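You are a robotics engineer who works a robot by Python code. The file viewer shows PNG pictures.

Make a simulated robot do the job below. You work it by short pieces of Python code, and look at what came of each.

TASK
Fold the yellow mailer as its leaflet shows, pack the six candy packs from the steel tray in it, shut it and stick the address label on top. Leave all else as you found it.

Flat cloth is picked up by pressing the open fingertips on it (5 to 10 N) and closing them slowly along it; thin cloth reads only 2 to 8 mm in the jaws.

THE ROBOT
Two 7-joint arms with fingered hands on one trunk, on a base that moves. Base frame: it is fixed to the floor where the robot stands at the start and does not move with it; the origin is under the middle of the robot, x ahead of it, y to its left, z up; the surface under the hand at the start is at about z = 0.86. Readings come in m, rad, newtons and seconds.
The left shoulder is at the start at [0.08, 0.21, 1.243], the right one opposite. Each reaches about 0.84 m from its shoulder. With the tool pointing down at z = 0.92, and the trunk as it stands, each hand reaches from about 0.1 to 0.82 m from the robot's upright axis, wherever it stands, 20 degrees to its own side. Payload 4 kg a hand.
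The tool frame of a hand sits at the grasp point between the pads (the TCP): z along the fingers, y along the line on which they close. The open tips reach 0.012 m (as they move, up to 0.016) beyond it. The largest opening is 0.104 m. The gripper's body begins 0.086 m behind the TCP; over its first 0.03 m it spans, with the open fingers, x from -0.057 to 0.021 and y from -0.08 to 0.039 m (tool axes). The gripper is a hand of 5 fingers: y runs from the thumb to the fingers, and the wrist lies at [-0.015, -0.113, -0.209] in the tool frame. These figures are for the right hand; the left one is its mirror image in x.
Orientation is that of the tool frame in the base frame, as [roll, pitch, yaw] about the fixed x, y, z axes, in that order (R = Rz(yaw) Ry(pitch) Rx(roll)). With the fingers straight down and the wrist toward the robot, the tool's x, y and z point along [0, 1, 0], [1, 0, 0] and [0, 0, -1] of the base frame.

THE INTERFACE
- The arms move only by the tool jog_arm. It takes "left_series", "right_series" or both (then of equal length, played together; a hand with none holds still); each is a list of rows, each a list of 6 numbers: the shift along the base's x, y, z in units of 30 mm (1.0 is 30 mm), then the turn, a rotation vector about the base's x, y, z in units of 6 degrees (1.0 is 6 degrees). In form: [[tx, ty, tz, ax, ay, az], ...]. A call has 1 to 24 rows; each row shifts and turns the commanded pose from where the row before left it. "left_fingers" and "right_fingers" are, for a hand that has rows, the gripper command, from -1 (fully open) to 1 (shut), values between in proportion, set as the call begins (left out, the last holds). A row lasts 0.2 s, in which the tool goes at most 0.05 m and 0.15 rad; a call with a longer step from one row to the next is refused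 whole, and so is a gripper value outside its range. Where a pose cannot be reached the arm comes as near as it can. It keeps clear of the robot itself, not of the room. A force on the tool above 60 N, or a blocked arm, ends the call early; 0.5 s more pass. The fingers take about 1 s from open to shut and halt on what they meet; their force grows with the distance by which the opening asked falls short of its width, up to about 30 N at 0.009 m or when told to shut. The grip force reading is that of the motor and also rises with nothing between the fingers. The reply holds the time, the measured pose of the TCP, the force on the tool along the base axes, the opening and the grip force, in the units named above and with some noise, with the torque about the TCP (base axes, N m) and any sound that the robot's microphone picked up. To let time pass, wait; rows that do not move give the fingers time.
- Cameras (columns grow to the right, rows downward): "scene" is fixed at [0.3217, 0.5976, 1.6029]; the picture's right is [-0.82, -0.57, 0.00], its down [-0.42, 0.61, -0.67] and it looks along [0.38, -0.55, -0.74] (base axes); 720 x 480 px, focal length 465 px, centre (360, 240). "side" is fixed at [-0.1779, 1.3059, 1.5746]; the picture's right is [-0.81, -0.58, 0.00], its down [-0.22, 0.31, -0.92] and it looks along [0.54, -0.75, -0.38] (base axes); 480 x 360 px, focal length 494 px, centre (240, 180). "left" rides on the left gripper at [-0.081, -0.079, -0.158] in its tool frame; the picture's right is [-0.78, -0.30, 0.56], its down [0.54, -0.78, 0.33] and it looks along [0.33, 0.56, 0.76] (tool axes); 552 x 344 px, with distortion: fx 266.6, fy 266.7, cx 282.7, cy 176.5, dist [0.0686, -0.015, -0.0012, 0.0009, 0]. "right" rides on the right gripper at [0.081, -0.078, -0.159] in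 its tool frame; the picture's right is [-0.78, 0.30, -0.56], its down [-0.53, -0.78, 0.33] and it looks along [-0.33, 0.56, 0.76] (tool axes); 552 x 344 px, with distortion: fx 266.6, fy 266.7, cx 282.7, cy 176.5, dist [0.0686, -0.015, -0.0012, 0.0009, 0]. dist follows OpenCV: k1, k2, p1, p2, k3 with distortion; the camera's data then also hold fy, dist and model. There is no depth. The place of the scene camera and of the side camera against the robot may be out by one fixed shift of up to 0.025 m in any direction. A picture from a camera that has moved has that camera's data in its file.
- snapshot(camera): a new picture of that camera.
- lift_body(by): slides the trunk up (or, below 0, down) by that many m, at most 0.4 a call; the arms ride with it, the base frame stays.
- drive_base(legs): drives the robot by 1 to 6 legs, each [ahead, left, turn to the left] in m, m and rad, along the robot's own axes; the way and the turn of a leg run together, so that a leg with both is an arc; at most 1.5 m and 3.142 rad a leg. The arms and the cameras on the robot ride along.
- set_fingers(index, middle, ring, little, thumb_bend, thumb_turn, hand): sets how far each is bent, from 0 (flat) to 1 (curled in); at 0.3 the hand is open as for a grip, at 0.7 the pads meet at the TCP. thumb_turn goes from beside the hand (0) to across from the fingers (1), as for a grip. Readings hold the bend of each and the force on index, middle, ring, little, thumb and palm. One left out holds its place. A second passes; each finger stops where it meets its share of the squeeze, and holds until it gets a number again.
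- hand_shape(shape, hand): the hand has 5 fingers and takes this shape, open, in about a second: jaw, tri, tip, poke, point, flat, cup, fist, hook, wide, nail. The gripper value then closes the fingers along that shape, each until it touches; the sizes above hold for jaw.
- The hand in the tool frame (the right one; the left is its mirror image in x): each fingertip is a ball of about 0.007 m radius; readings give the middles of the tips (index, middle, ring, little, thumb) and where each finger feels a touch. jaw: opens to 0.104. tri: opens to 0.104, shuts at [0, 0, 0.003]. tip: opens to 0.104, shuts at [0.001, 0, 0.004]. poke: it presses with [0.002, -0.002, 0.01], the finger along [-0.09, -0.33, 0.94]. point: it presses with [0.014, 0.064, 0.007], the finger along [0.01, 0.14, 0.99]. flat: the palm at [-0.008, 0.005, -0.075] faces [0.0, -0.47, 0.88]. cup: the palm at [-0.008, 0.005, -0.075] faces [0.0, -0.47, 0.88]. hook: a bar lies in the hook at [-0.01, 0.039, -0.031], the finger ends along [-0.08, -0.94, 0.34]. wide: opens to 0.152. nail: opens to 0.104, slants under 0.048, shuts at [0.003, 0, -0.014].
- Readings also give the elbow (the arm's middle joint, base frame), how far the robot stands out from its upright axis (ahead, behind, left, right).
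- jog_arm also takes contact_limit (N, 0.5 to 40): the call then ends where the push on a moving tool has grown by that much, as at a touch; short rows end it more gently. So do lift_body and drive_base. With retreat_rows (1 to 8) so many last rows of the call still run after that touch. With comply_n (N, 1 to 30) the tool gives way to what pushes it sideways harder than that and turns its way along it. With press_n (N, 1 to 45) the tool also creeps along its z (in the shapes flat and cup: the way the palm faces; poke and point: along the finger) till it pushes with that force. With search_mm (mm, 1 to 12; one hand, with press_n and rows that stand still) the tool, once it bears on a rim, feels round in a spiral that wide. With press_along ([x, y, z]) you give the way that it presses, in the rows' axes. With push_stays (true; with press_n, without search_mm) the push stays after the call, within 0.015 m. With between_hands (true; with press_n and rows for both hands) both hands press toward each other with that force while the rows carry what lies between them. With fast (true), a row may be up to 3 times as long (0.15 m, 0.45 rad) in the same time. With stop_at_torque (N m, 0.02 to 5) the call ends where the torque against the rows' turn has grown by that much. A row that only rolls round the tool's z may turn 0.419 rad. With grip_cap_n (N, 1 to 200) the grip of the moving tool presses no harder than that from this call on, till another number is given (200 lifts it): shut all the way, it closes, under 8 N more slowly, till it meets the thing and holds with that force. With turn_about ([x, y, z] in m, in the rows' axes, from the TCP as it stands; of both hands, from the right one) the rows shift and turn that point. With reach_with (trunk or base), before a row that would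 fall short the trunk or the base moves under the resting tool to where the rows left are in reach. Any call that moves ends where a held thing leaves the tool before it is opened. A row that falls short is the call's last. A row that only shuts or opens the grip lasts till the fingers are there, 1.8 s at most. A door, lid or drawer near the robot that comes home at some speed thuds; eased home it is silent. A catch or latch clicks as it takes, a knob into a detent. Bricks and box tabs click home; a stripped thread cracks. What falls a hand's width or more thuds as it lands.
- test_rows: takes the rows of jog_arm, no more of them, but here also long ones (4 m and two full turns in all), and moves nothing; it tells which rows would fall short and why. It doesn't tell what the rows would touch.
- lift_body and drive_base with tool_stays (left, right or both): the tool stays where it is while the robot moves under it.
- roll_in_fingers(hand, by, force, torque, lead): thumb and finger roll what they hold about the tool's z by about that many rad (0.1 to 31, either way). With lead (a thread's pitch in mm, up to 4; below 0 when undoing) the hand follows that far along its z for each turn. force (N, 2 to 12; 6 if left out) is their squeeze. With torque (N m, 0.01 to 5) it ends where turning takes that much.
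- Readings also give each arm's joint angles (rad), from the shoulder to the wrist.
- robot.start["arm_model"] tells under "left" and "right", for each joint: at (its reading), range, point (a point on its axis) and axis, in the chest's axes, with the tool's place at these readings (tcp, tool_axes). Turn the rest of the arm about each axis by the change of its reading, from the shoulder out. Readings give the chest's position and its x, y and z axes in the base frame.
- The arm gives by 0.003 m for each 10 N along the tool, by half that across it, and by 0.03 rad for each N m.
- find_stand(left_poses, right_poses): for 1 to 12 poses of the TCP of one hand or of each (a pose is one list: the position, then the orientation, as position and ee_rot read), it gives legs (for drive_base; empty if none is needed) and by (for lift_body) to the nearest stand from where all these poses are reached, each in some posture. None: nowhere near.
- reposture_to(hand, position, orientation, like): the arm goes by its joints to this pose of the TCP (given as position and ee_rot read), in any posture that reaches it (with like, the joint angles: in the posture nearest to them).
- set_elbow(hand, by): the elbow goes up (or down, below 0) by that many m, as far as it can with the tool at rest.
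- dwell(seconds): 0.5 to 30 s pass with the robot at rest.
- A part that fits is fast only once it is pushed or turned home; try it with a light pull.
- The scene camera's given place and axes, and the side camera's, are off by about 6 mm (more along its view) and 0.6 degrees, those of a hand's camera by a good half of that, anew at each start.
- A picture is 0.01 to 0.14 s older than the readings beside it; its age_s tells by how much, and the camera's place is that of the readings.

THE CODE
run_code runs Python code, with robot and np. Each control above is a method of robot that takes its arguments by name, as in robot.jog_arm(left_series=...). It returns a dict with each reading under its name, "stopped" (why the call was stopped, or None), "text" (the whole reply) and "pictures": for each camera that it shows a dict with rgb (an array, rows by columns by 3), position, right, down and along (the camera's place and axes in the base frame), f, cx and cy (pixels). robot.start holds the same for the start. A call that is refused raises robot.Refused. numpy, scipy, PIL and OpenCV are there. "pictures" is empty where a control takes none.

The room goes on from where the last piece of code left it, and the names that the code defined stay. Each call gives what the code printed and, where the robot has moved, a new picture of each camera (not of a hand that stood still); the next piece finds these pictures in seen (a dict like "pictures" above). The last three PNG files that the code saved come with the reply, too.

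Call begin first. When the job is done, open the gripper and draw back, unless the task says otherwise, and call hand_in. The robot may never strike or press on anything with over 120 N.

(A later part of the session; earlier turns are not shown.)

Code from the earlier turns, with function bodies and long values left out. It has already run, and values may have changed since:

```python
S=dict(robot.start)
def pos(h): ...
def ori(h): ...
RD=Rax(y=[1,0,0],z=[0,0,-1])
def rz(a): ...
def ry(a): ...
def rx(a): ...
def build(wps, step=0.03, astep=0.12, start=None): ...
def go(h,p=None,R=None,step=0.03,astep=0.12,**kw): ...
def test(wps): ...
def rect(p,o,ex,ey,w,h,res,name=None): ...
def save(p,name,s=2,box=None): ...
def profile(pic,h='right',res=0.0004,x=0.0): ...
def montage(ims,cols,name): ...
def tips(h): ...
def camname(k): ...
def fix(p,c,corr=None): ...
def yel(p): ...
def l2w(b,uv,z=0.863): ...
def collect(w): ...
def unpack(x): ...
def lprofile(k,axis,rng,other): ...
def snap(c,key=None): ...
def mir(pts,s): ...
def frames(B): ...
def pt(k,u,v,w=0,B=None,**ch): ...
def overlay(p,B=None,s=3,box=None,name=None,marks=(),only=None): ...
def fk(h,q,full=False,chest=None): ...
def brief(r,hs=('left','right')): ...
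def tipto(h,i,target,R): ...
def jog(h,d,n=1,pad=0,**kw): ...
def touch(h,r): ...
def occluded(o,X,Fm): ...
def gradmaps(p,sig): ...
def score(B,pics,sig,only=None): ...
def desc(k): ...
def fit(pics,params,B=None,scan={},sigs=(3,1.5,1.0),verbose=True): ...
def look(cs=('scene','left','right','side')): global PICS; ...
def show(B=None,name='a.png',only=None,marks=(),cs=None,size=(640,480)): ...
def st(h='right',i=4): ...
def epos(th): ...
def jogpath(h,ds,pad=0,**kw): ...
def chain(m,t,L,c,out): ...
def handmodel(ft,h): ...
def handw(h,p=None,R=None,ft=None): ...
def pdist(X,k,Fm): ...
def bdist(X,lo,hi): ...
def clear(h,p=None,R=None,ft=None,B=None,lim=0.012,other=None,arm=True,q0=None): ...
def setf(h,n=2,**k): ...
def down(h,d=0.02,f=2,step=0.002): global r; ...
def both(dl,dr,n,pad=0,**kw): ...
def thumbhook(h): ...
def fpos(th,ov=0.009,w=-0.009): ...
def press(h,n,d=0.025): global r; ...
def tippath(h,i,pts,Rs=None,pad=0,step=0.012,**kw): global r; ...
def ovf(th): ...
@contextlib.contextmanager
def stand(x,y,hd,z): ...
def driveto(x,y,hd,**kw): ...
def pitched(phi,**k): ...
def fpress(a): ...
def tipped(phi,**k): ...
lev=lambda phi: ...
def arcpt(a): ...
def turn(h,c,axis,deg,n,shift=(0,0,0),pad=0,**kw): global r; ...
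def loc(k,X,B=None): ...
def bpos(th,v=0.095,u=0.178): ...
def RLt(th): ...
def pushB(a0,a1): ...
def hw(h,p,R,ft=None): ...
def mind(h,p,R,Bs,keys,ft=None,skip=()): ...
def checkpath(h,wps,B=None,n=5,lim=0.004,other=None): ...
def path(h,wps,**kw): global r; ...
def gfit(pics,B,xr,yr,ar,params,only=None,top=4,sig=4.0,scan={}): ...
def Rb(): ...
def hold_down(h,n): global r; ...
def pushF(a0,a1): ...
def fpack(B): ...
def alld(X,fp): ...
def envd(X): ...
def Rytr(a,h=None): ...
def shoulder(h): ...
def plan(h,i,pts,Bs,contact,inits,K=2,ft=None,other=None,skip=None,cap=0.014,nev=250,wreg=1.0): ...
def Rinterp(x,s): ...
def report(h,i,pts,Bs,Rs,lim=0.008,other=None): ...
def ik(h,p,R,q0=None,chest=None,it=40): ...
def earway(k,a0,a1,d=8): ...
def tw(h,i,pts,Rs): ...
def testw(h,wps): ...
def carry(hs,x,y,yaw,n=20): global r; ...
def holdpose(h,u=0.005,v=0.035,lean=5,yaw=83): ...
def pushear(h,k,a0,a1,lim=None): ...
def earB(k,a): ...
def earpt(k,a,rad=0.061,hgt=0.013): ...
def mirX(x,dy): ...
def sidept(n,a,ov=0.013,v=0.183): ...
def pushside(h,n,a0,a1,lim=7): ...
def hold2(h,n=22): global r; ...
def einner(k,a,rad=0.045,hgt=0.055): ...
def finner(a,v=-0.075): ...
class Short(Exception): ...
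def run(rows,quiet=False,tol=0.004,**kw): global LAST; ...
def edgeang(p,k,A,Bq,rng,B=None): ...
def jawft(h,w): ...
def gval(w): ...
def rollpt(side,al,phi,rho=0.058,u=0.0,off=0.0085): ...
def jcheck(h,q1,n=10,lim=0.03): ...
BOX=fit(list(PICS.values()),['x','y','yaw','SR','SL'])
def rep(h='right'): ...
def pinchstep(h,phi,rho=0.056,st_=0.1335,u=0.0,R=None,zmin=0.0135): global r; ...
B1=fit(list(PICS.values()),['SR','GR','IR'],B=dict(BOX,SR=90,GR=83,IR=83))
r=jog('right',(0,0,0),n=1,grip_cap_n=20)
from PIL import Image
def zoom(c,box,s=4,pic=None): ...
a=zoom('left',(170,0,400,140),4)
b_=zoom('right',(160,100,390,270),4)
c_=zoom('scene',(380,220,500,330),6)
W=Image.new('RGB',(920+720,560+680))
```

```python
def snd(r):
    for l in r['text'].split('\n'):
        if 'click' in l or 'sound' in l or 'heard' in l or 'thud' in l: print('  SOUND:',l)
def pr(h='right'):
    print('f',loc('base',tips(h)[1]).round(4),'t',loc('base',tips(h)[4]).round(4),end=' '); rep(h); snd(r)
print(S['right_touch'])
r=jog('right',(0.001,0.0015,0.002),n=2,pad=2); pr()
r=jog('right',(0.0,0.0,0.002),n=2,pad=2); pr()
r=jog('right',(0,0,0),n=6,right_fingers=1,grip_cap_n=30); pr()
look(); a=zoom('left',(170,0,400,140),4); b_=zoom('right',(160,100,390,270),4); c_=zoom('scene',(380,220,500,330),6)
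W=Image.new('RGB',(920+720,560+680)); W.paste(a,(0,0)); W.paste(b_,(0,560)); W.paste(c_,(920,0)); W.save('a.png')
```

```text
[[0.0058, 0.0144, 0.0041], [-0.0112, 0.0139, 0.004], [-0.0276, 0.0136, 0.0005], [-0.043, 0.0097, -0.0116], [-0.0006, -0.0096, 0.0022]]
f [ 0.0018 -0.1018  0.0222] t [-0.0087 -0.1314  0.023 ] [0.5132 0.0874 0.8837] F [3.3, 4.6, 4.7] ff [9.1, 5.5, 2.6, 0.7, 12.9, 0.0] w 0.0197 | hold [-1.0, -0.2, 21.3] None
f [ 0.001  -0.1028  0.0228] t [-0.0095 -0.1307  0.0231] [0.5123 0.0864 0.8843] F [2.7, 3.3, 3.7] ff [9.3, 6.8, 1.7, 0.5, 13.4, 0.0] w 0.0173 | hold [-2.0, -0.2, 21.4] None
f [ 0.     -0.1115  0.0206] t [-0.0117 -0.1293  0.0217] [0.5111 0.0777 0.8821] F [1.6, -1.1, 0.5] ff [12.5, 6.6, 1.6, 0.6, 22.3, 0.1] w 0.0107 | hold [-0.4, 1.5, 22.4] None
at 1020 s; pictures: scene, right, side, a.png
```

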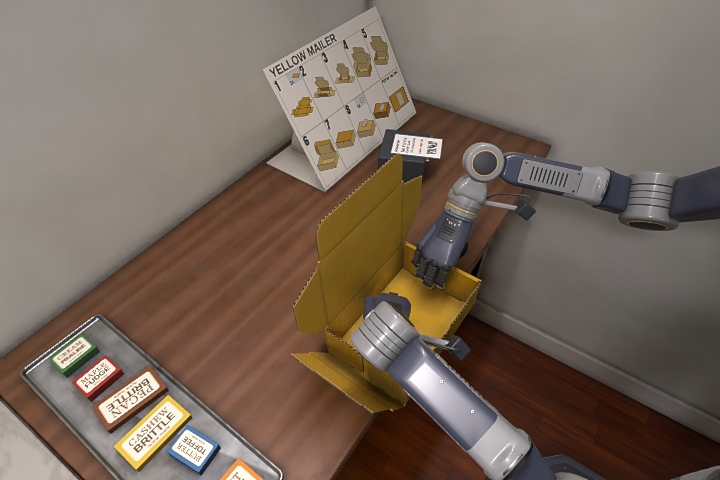

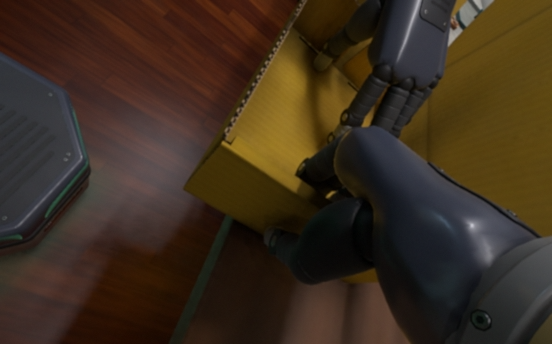

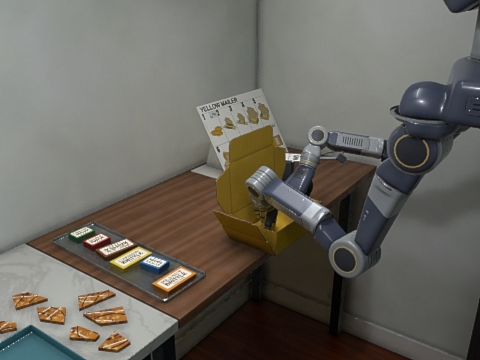

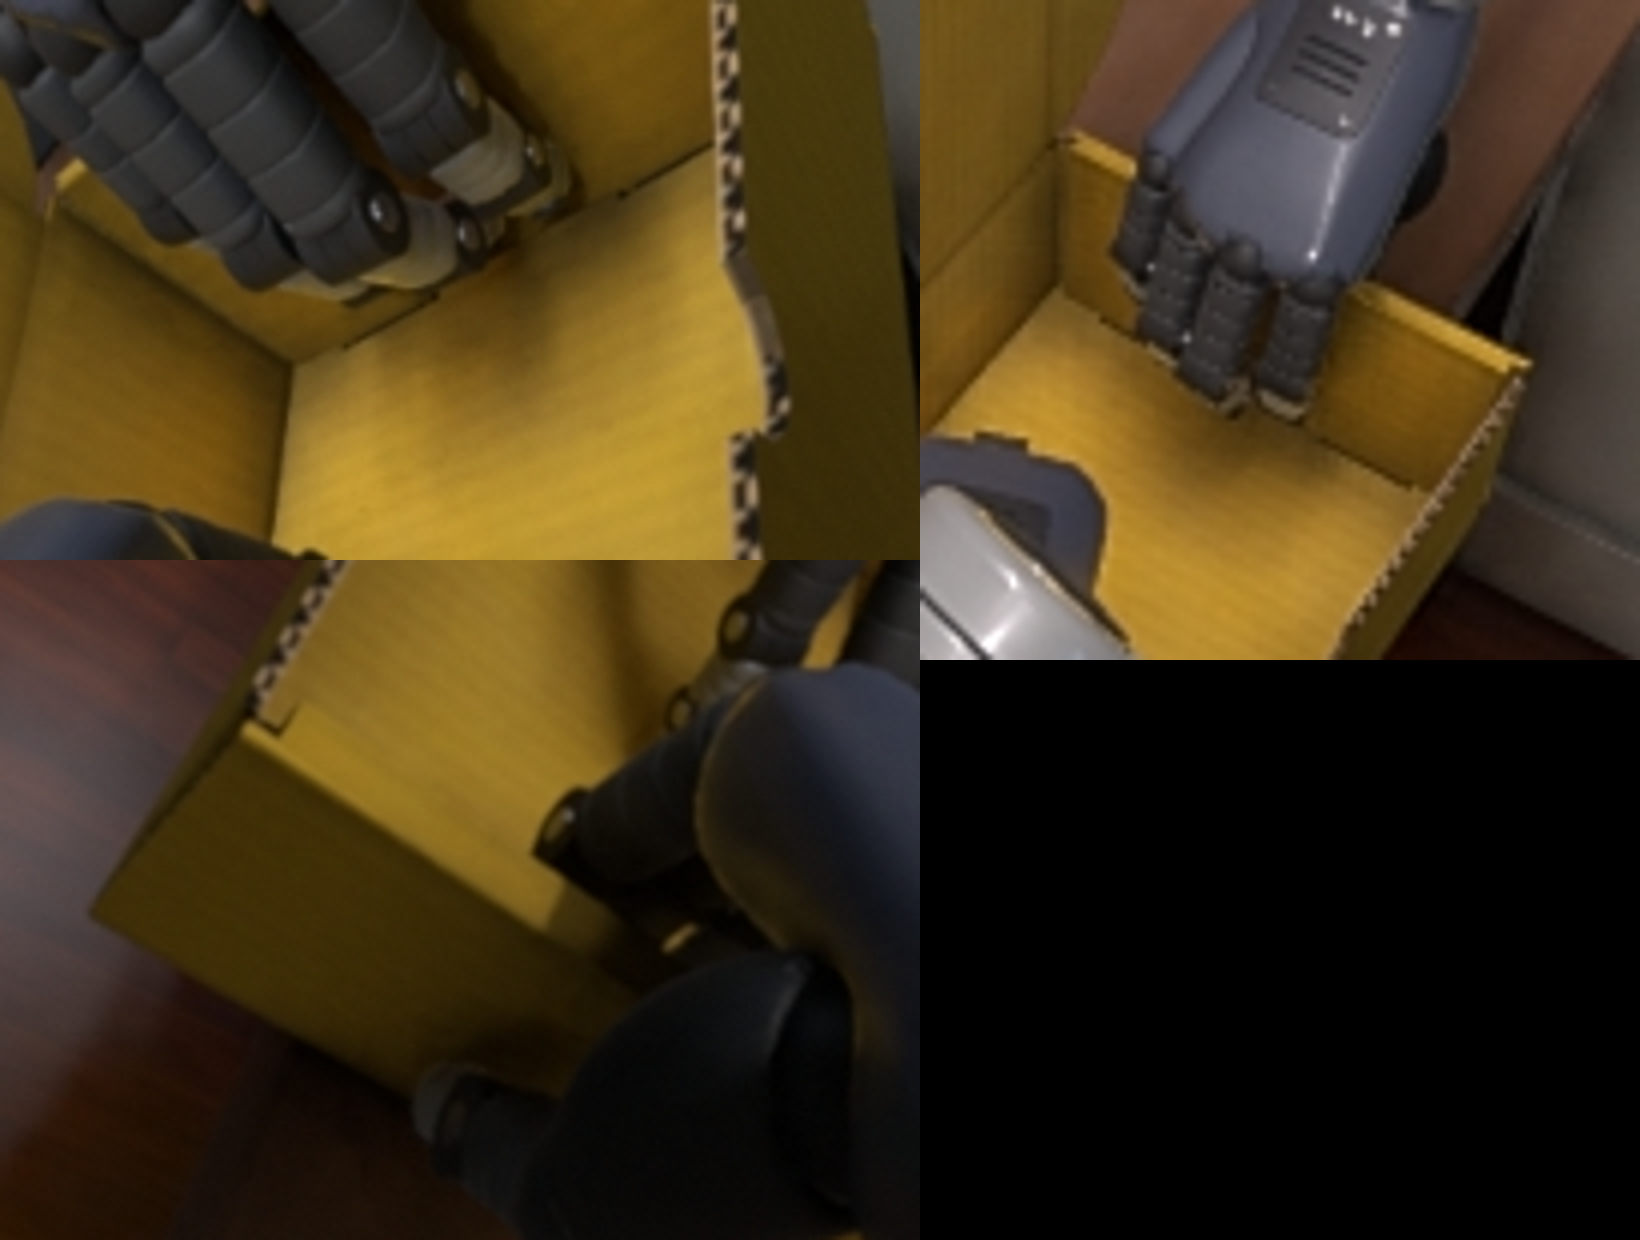

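```python
print([l for l in r['text'].split('\n') if l.split(':')[0] not in r]); print([k for k in r if not k.startswith(('left_','right_'))])
r=jog('right',(0,0,0),n=5,right_fingers=gval(0.02)); pr()
r=jog('right',(0,0,0),n=5,right_fingers=gval(0.045)); pr()
look(); a=zoom('left',(170,0,400,140),4); b_=zoom('right',(160,100,390,270),4); c_=zoom('scene',(380,220,500,330),6)
W=Image.new('RGB',(920+720,560+680)); W.paste(a,(0,0)); W.paste(b_,(0,560)); W.paste(c_,(920,0)); W.save('a.png')
```

```text
[]
['stopped', 'text', 't', "right joints allow a turn about the tool's z of", 'trunk travel left (down, up)', 'robot x, y, heading', 'stands out', 'chest position', 'chest axes', 'pictures']
f [-0.0016 -0.1033  0.0181] t [-0.0128 -0.1378  0.0186] [0.5097 0.086  0.8796] F [0.1, 0.1, 0.8] ff [0.0, 0.0, 0.1, 0.0, 0.0, 0.0] w 0.0198 | hold [-1.1, 3.0, 23.4] None
  SOUND: heard: click, click
f [-0.0007 -0.0906  0.0167] t [-0.0125 -0.152   0.0184] [0.5109 0.0987 0.8782] F [0.1, 0.3, 0.6] ff [0.0, 0.0, 0.0, 0.0, 0.1, 0.0] w 0.0448 | hold [-1.4, 3.2, 23.2] None
at 1027 s; pictures: scene, right, side, a.png
```

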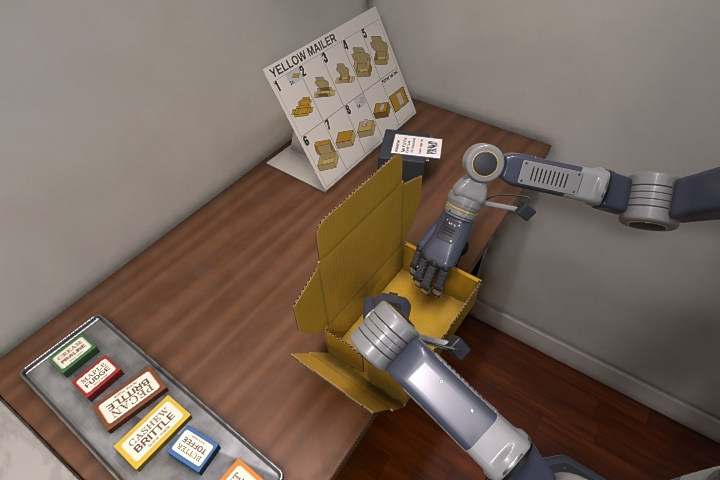

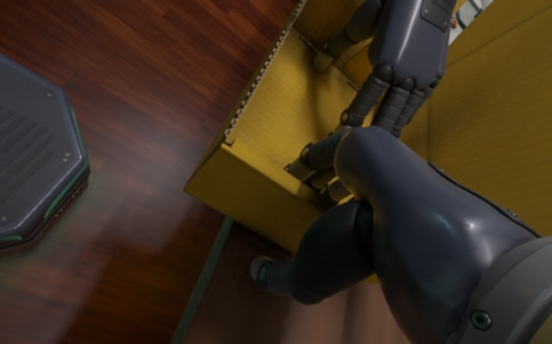

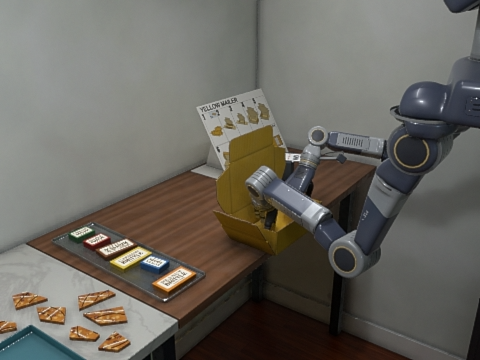

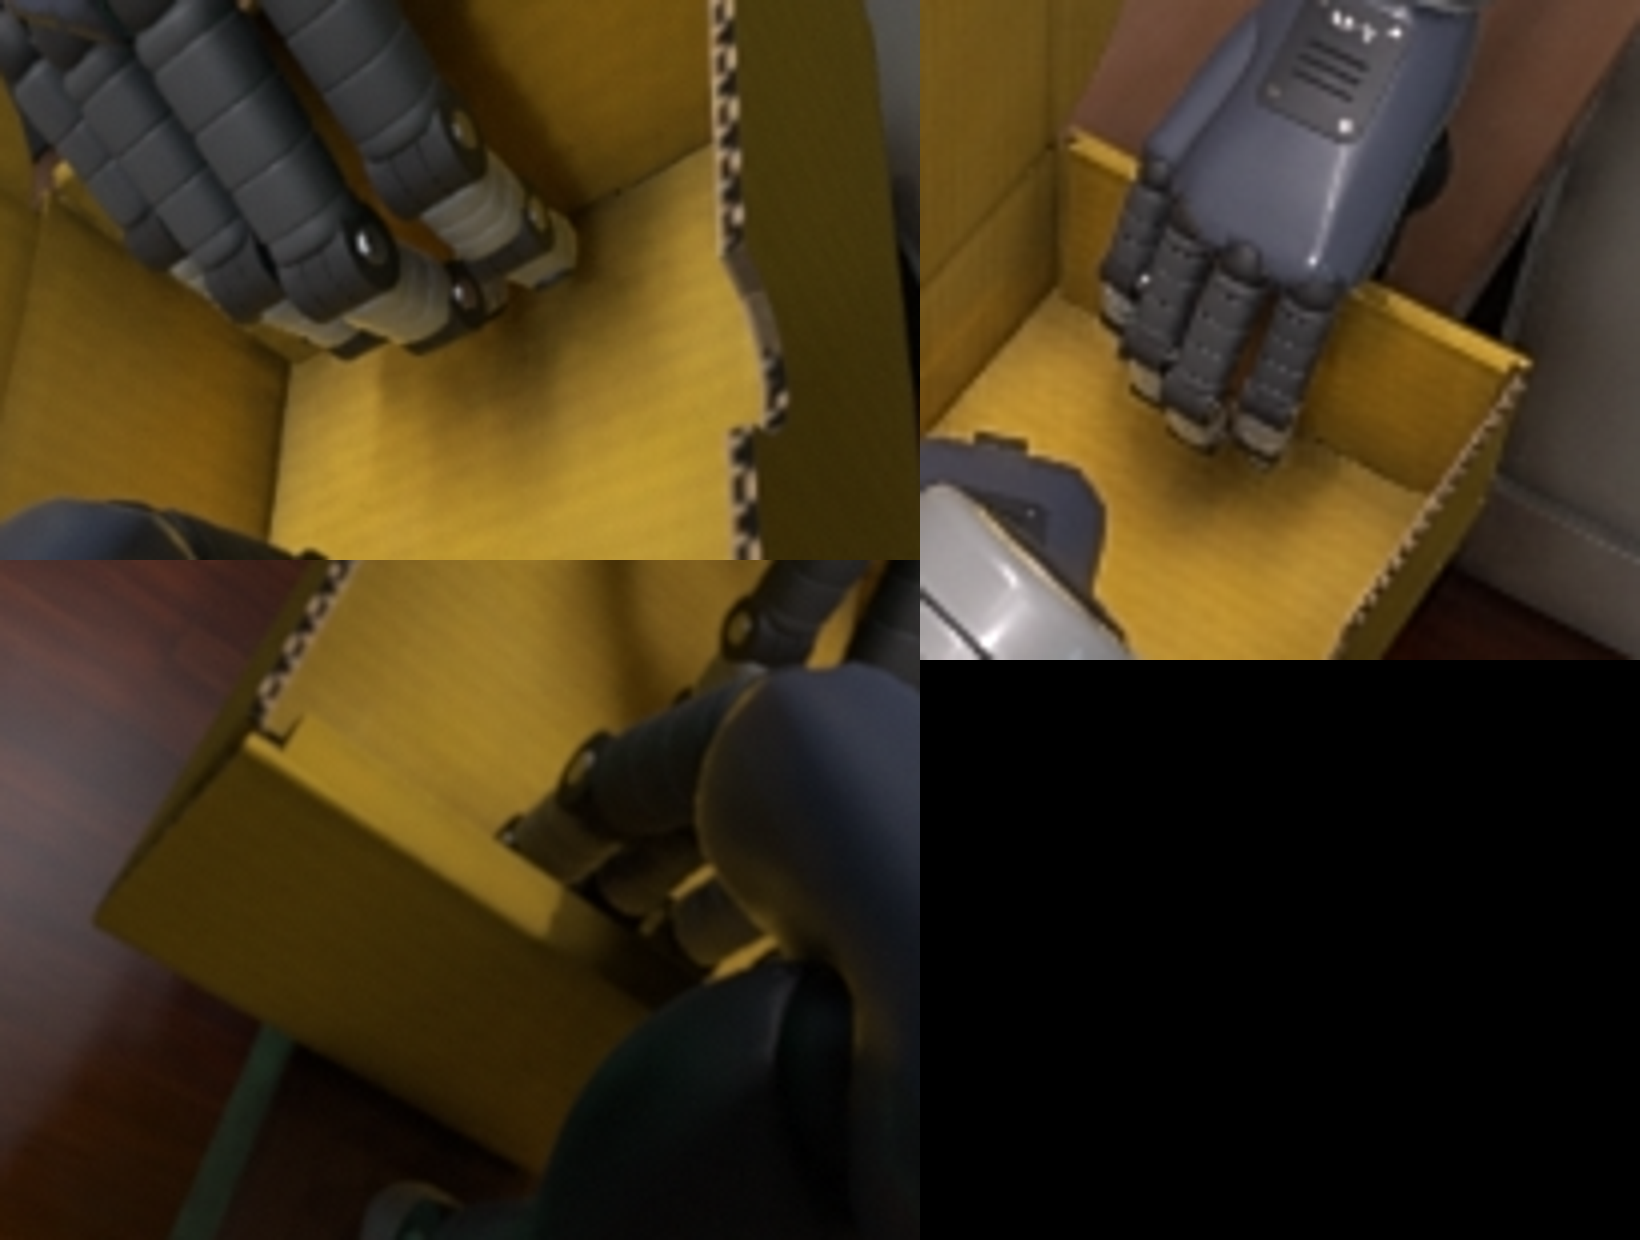

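```python
BOX.update(SR=90,GR=90,IR=90,eFR=90,eBR=90)
go('right',pos('right')+[0,0,0.09],step=0.02)
go('right',pos('right')+[-0.03,-0.06,0.03],step=0.02)
checkpath('left',[(pos('left')+[0,0,0.11],ori('left'))])
go('left',pos('left')+[0,0,0.012],step=0.004)
go('left',pos('left')+[-0.005,0,0.11],step=0.02)
look(); BOX=fit(list(PICS.values()),['x','y','yaw','F','B','SL']); show(BOX)
```

```text
t 1030.4 stopped: None
  right [0.5005, 0.0652, 0.9726] [-179.4, -0.2, 178.1] F [0.6, 0.6, -1.2] w 0.0448 ff [0.0, 0.0, 0.0, 0.0, 0.0, 0.0] elb [0.26, -0.18, 1.08]
   >> left_touch: [-, [0.0067, 0.0627, 0.0112], -, -, [-0.0048, -0.0651, 0.0068]]
t 1031.8 stopped: None
  right [0.4697, 0.0073, 1.0032] [-179.3, -0.4, 178.1] F [-1.1, -1.0, 1.2] w 0.0448 ff [0.0, 0.0, 0.0, 0.1, 0.1, 0.1] elb [0.23, -0.2, 1.08]
   >> left_touch: [-, [0.0071, 0.0623, 0.0107], -, -, [-0.0049, -0.0646, 0.0071]]
t 1033.1 stopped: None
  left [0.5161, 0.2306, 0.8725] [178.9, -3.9, 23.0] F [0.1, 0.5, 3.2] w 0.0918 ff [0.1, 0.1, 0.1, 0.0, 2.8, 0.1] elb [0.18, 0.38, 0.99]
   >> left_touch: [-, -, -, -, [-0.0047, -0.0627, 0.0076]]
t 1035.7 stopped: None
  left [0.5114, 0.2331, 0.9815] [178.6, -3.8, 23.0] F [-0.6, 0.3, 0.5] w 0.0972 ff [0.0, 0.1, 0.1, 0.0, 0.0, 0.0] elb [0.23, 0.38, 1.01]
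fit {'x': 0.5129, 'y': 0.1876, 'yaw': -1.5, 'F': 89.7, 'B': 86.8, 'SL': 56.7} score 367.3
at 1037 s; pictures: scene, right, left, side, a.png
```

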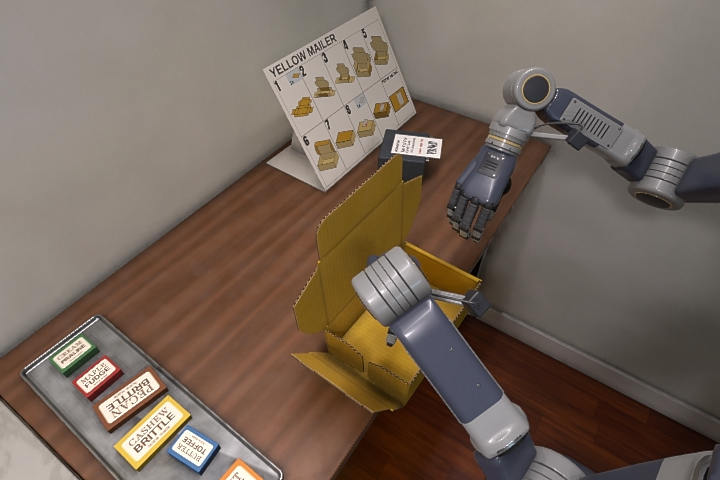

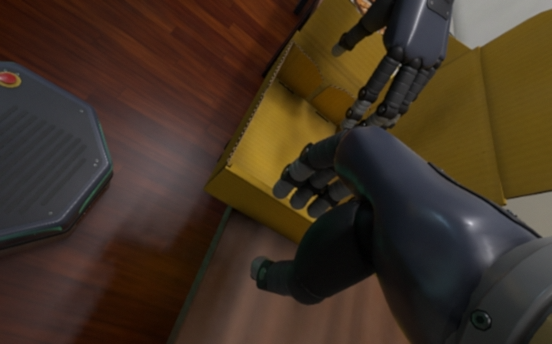

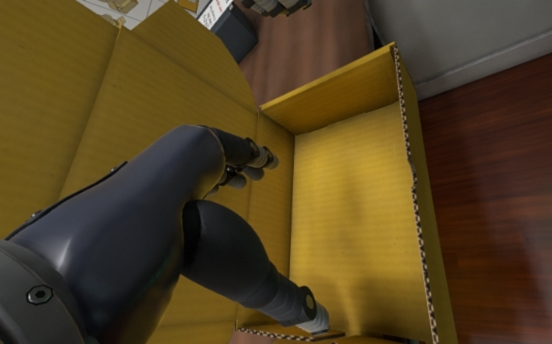

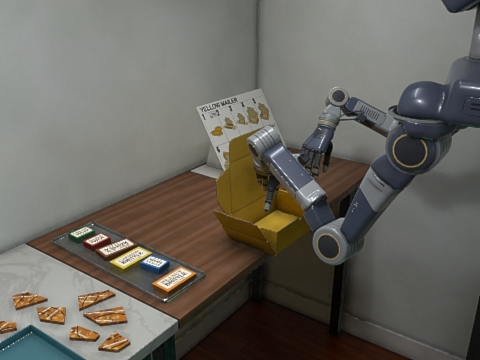

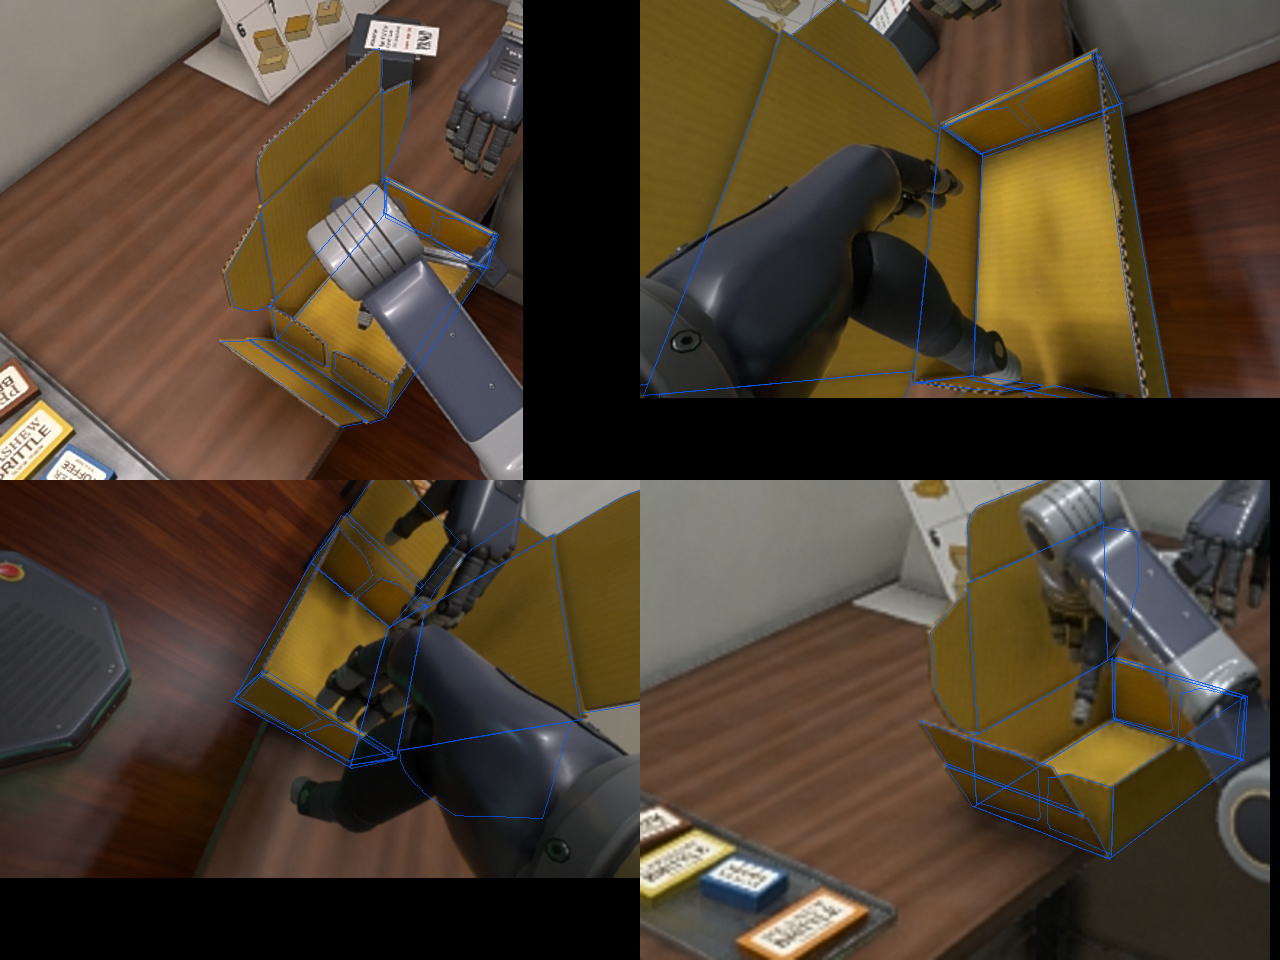

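```python
RL=Rb()*rx(-12)*rz(-90)*RD
ftl=jawft('left',0.07)
X0,_=rollpt('L',57,0,rho=0.052,u=0.0,off=0.03)
pL=X0+[0,0.012,0]-RL.apply(ftl[1])
wl=[(pos('left')+[-0.02,0.0,0.06],None),(np.array([0.47,pL[1]+0.01,1.04]),RL),(pL+[0,0.005,0.0],RL)]
wl=[(p,R if R is not None else ori('left')) for p,R in wl]
checkpath('left',wl,lim=0.01); testw('left',wl)
pH,RH=holdpose('right',u=0,v=0.044,lean=4,yaw=66)
print(pL,pH,clear('right',pH+[0,0,0.002],RH,ft=jawft('right',0.104),other=(pL,RL)),clear.q)
```

```text
left 1 0.2  j6:-1.93
   left 1 0.4  j6:-1.93
   left 1 0.6  j6:-1.92
   left 1 0.8  j6:-1.92
   left 1 1.0  j6:-1.93
   left 2 0.2  j6:-1.90
   left 2 0.6 IL/mD:10
   left 2 0.8 IL/mD:7
   left 2 1.0 IL/mM:7
every row is in reach
[0.50878345 0.46155054 0.95029084] [0.51168561 0.14359037 0.874     ] base/tD:2 table/tD:5 IR/tD:9 B/lD:11 eFR/tD:12 [ 0.47658248  0.63757992 -1.07239104  1.38800782  0.87694793 -1.10431918
 -0.62518599]
at 1039 s; pictures: scene, side
```

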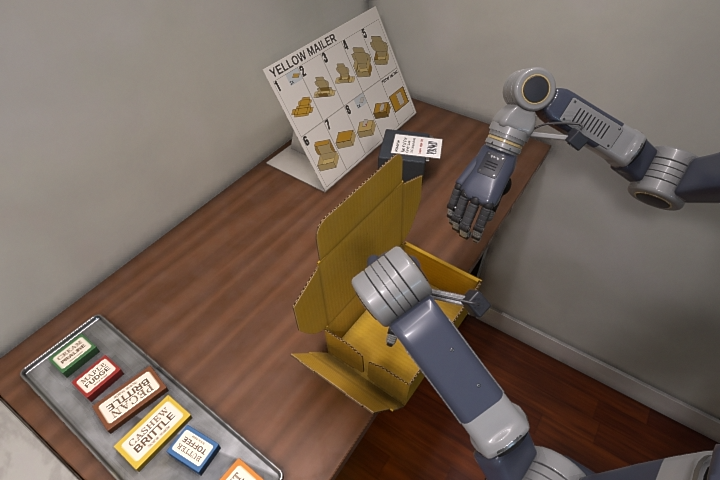

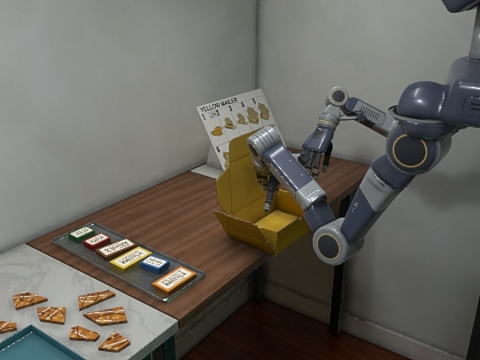

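```python
path('left',wl[:2],left_fingers=gval(0.07),grip_cap_n=10); path('left',wl[2:])
brief(r,('left',)); print(S['left_joint angles'])
r=jog('right',(0,0,0),n=4,right_fingers=-1)
wr=[(pH+[-0.005,0,0.11],RH),(pH+[0,0,0.012],RH)]
checkpath('right',wr,lim=0.008)
path('right',wr,step=0.02)
hold2('right',22)
look(); B1=fit(list(PICS.values()),['x','y','yaw','SL']); show(B1)
```

```text
t 1045.8 stopped: None
  left [0.5075, 0.4647, 0.9506] [168.0, 0.1, -1.8] F [-0.9, -0.1, -0.3] w 0.0696 ff [0.1, 0.0, 0.0, 0.0, 0.0, 0.0] elb [0.23, 0.57, 1.09]
[0.84, 0.984, -0.853, 0.892, 1.534, -1.799, -1.67]
t 1062.0 stopped: None
  right [0.5111, 0.1436, 0.8725] [178.6, 4.2, 154.6] F [-2.4, -1.2, 23.3] w 0.093 ff [0.0, 8.4, 0.1, 0.0, 14.4, 0.0] elb [0.22, -0.13, 1.02]
   >> right_touch: [-, [-0.0067, 0.0617, 0.0104], -, -, [0.0036, -0.0656, 0.007]]
  stays [-1.5, -0.3, 21.8] [0.1, 8.8, 0.0, 0.0, 13.6, 0.0]
fit {'x': 0.5145, 'y': 0.1861, 'yaw': -1.6, 'SL': 55.8} score 284.4
at 1065 s; pictures: scene, right, left, side, a.png
```

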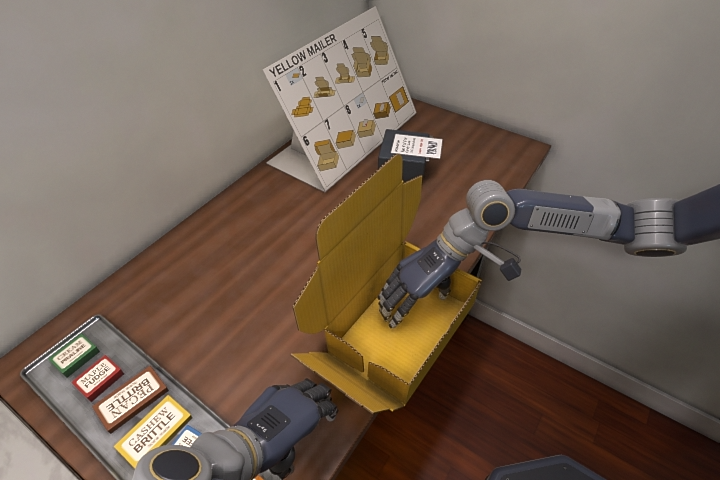

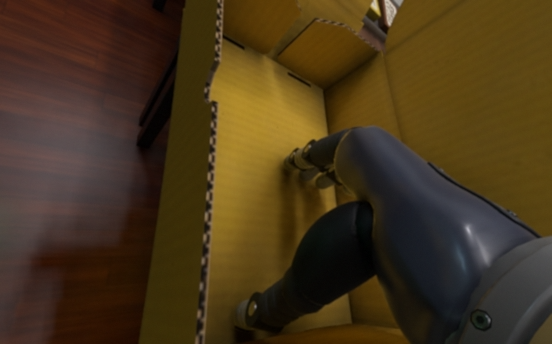

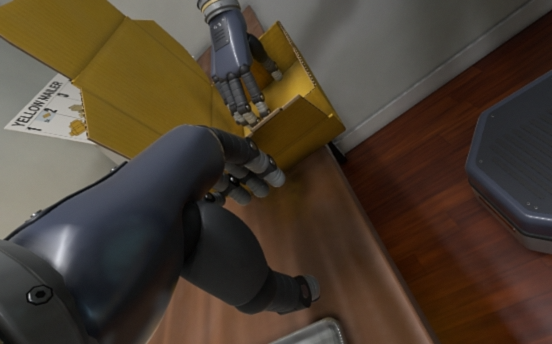

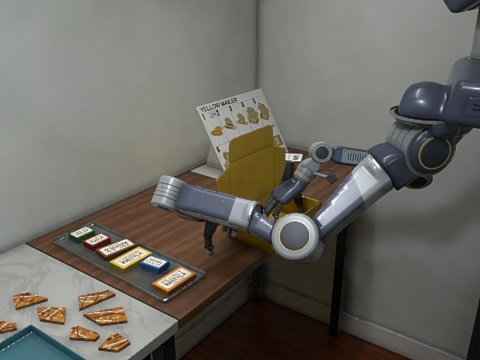

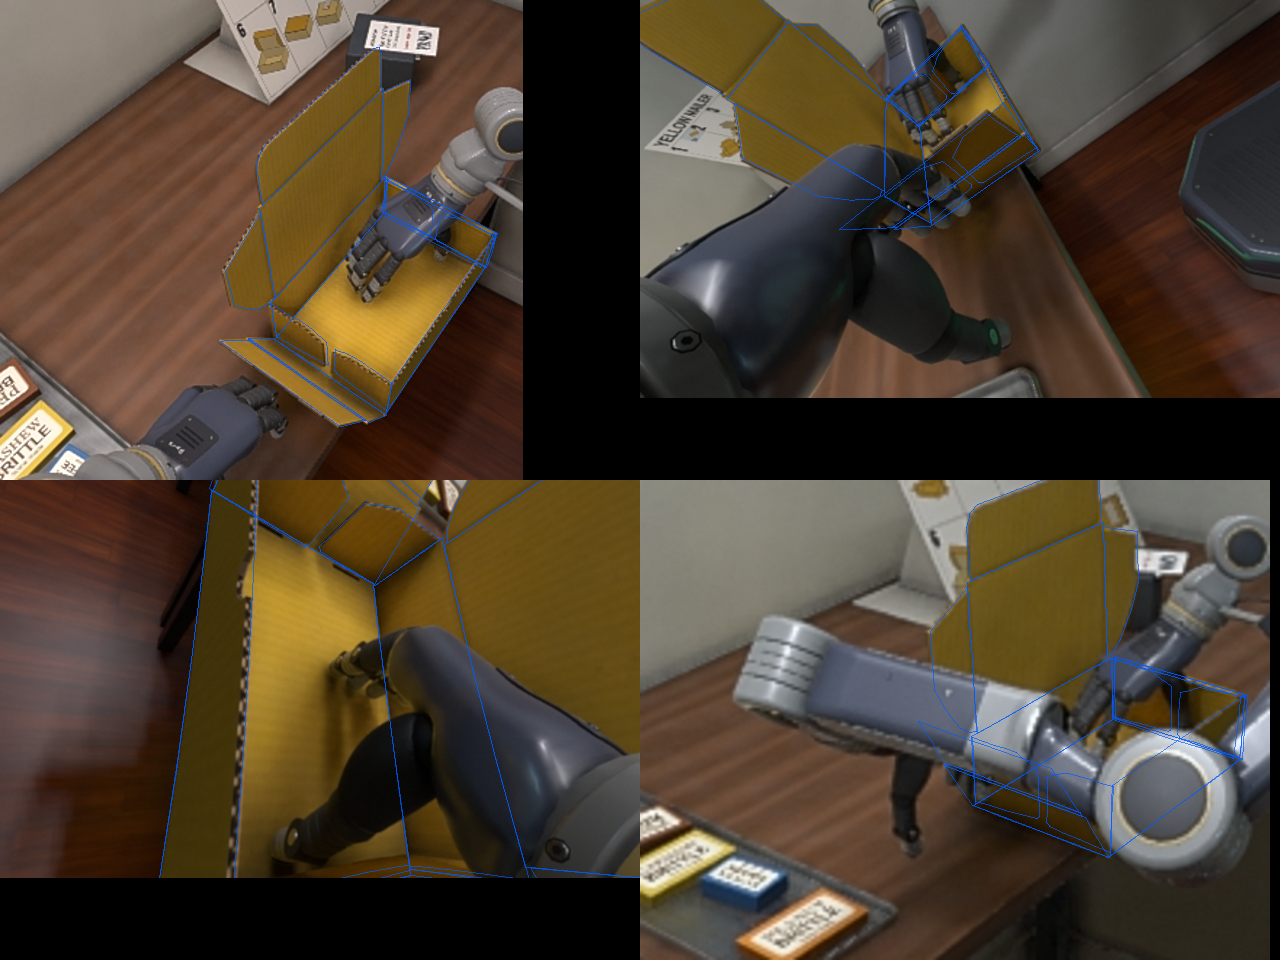

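```python
BOX.update(x=0.5138,y=0.1870,yaw=-1.5)
R=RL
for al,phi,off in [(57,0,0.018),(68,0,0.016),(78,0,0.015),(86,0,0.013),(90,5,0.012),(90,20,0.011),(90,35,0.01)]:
    X,_=rollpt('L',al,phi,rho=0.054,off=off); tippath('left',1,[X],[R],step=0.008); print(al,phi,end=' '); rep('left')
    if r['stopped'] or np.linalg.norm(S['left_ft_force'])>10: raise SystemExit
for phi,off,tilt in [(50,0.0095,9),(65,0.009,5),(80,0.0085,2),(92,0.0085,0)]:
    R=Rb()*rx(-tilt)*rz(-90)*RD
    X,_=rollpt('L',90,phi,rho=0.056,off=off); tippath('left',1,[X],[R],step=0.008); print(phi,end=' '); rep('left')
    if r['stopped'] or np.linalg.norm(S['left_ft_force'])>10: break
print(loc('base',tips('left')[4]))
look(); B1=fit(list(PICS.values()),['x','y','yaw','SL','GL','IL'],B=dict(BOX,SL=90,GL=46,IL=46)); show(B1)
```

```text
57 0 [0.5201 0.3962 0.9647] F [0.1, 0.2, 0.3] ff [0.0, 0.1, 0.0, 0.0, 0.0, 0.0] w 0.0696 | hold [-1.7, -1.6, 21.0] None
68 0 [0.519  0.3779 0.9761] F [-0.4, 0.6, -0.9] ff [0.0, 0.2, 0.0, 0.0, 0.0, 0.0] w 0.0695 | hold [-2.2, -1.8, 20.3] None
78 0 [0.5185 0.3507 0.9897] F [0.3, 0.0, 0.1] ff [0.1, 0.5, 0.1, 0.0, 0.1, 0.0] w 0.0696 | hold [-1.7, -2.4, 20.0] None
86 0 [0.517  0.3337 0.9924] F [-1.7, 0.2, 0.6] ff [0.0, 0.6, 0.0, 0.0, 0.0, 0.0] w 0.0696 | hold [-1.9, -2.1, 22.4] None
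90 5 [0.5182 0.3176 0.9967] F [-0.4, 0.7, 0.1] ff [0.1, 0.6, 0.0, 0.0, 0.2, 0.0] w 0.0693 | hold [-3.1, -0.5, 21.8] None
90 20 [0.5161 0.3008 0.9959] F [0.6, 2.0, 0.4] ff [0.0, 1.3, 0.1, 0.0, 0.0, 0.0] w 0.0693 | hold [-2.7, -1.4, 21.7] None
90 35 [0.5156 0.2848 0.9893] F [-0.8, 1.9, 1.7] ff [1.4, 0.8, 0.0, 0.1, 0.0, 0.1] w 0.0695 | hold [-1.7, -1.2, 22.3] None
50 [0.5168 0.271  0.9837] F [-0.5, 2.4, 1.3] ff [2.4, 0.1, 0.0, 0.1, 0.0, 0.1] w 0.0685 | hold [-2.9, -1.0, 22.5] None
65 [0.5166 0.2579 0.9708] F [0.2, 1.2, 1.4] ff [2.0, 0.1, 0.0, 0.1, 0.0, 0.0] w 0.0709 | hold [-1.5, -0.8, 21.9] None
80 [0.5155 0.2527 0.9571] F [0.6, 0.8, 2.2] ff [0.0, 2.2, 0.1, 0.0, 0.0, 0.0] w 0.0695 | hold [-1.5, -1.0, 22.5] None
92 [0.5151 0.2499 0.9442] F [0.2, 0.6, 3.2] ff [0.0, 1.8, 0.0, 0.0, 0.1, 0.0] w 0.0692 | hold [-1.6, -2.2, 22.7] None
[-0.0116  0.1472  0.0833]
fit {'x': 0.5137, 'y': 0.1879, 'yaw': -1.6, 'SL': 92.3, 'GL': 44.3, 'IL': 45.6} score 274.3
at 1082 s; pictures: scene, left, side, a.png
```

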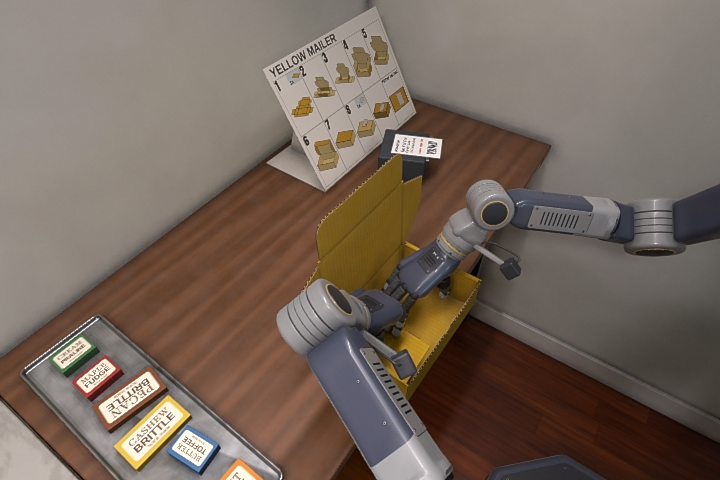

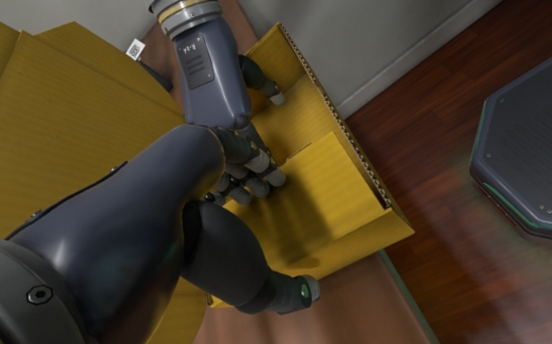

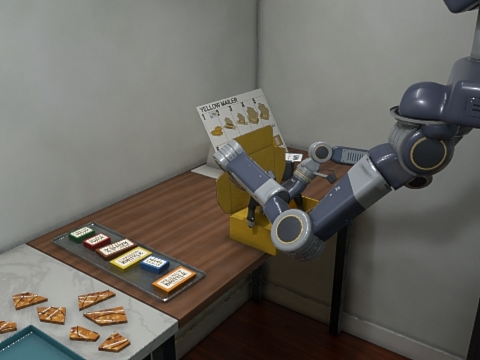

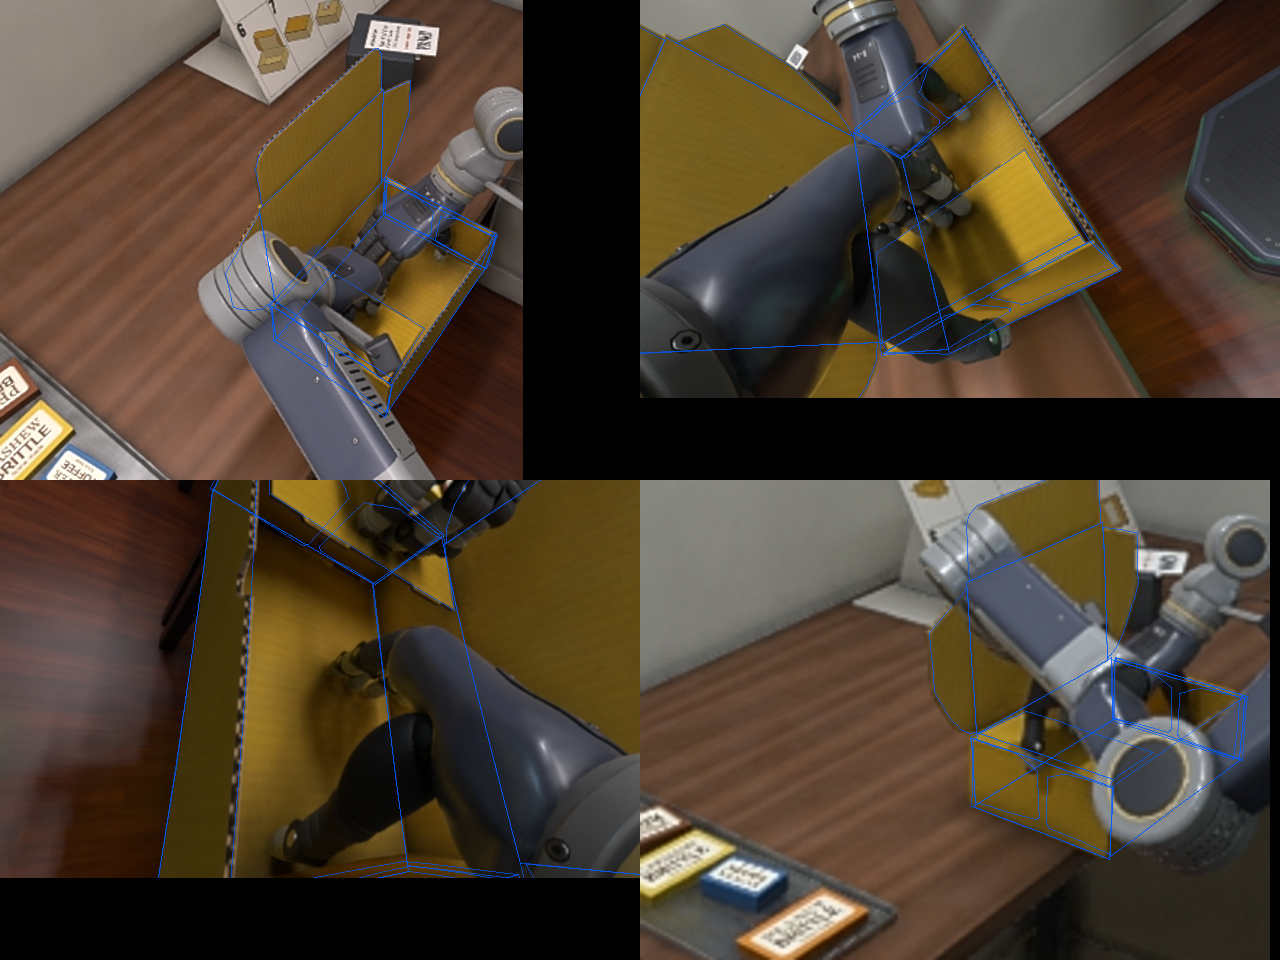

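```python
for phi in [104,116,128,139,149,157,165]:
    pinchstep('left',phi)
    if (r['stopped'] and 'held thing' not in r['stopped']) or np.linalg.norm(S['left_ft_force'])>12: break
look(); B1=fit(list(PICS.values()),['SL','GL','IL'],B=dict(BOX,SL=90,GL=83,IL=83)); show(B1)
```

```text
104 w 0.0563 f [-0.0005  0.0675  0.0723] t [-0.0104  0.1344  0.0727] [0.5151 0.2545 0.9338] F [-0.6, 1.7, 1.0] ff [0.0, 1.1, 0.0, 0.1, 1.4, 0.0] w 0.0501 | hold [-2.2, -1.7, 21.5] None
116 w 0.0544 f [0.0005 0.0634 0.0608] t [-0.0119  0.1344  0.0622] [0.5159 0.2504 0.9223] F [-1.3, 1.5, 2.3] ff [0.0, 1.0, 0.1, 0.0, 1.1, 0.1] w 0.0547 | hold [-0.7, 0.4, 22.0] None
128 w 0.05 f [0.0001 0.0674 0.0482] t [-0.0106  0.1325  0.0482] [0.5157 0.2544 0.9097] F [-0.4, 2.9, 2.2] ff [0.2, 1.2, 0.0, 0.0, 2.3, 0.1] w 0.0484 | hold [-0.5, -0.4, 21.8] None
139 w 0.044 f [0.0025 0.0759 0.0376] t [-0.0086  0.1325  0.0393] [0.5183 0.2628 0.8991] F [0.6, 2.2, 0.9] ff [1.2, 0.6, 0.0, 0.0, 3.8, 0.1] w 0.0423 | hold [-2.3, -1.1, 21.9] None
149 w 0.0372 f [-0.0028  0.0809  0.0313] t [-0.0145  0.1316  0.0312] [0.5131 0.268  0.8928] F [1.0, 3.8, 0.7] ff [1.3, 0.6, 0.2, 0.0, 5.5, 0.0] w 0.0358 | hold [-2.1, -1.2, 23.3] None
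157 w 0.0309 f [0.0013 0.0867 0.0287] t [-0.0099  0.1322  0.0284] [0.5174 0.2736 0.8902] F [-1.2, 1.6, 2.3] ff [1.1, 0.5, 0.1, 0.0, 2.5, 0.0] w 0.0314 | hold [0.5, -0.6, 22.6] None
165 w 0.0239 f [0.0011 0.093  0.0219] t [-0.0105  0.1328  0.0226] [0.5173 0.28   0.8834] F [-0.5, 1.9, -0.4] ff [3.9, 1.8, 0.0, 0.0, 7.9, 0.0] w 0.0268 | hold [-0.3, 0.2, 21.9] None
fit {'SL': 105.7, 'GL': 73.0, 'IL': 88.3} score 244.1
at 1104 s; pictures: scene, left, side, a.png
```

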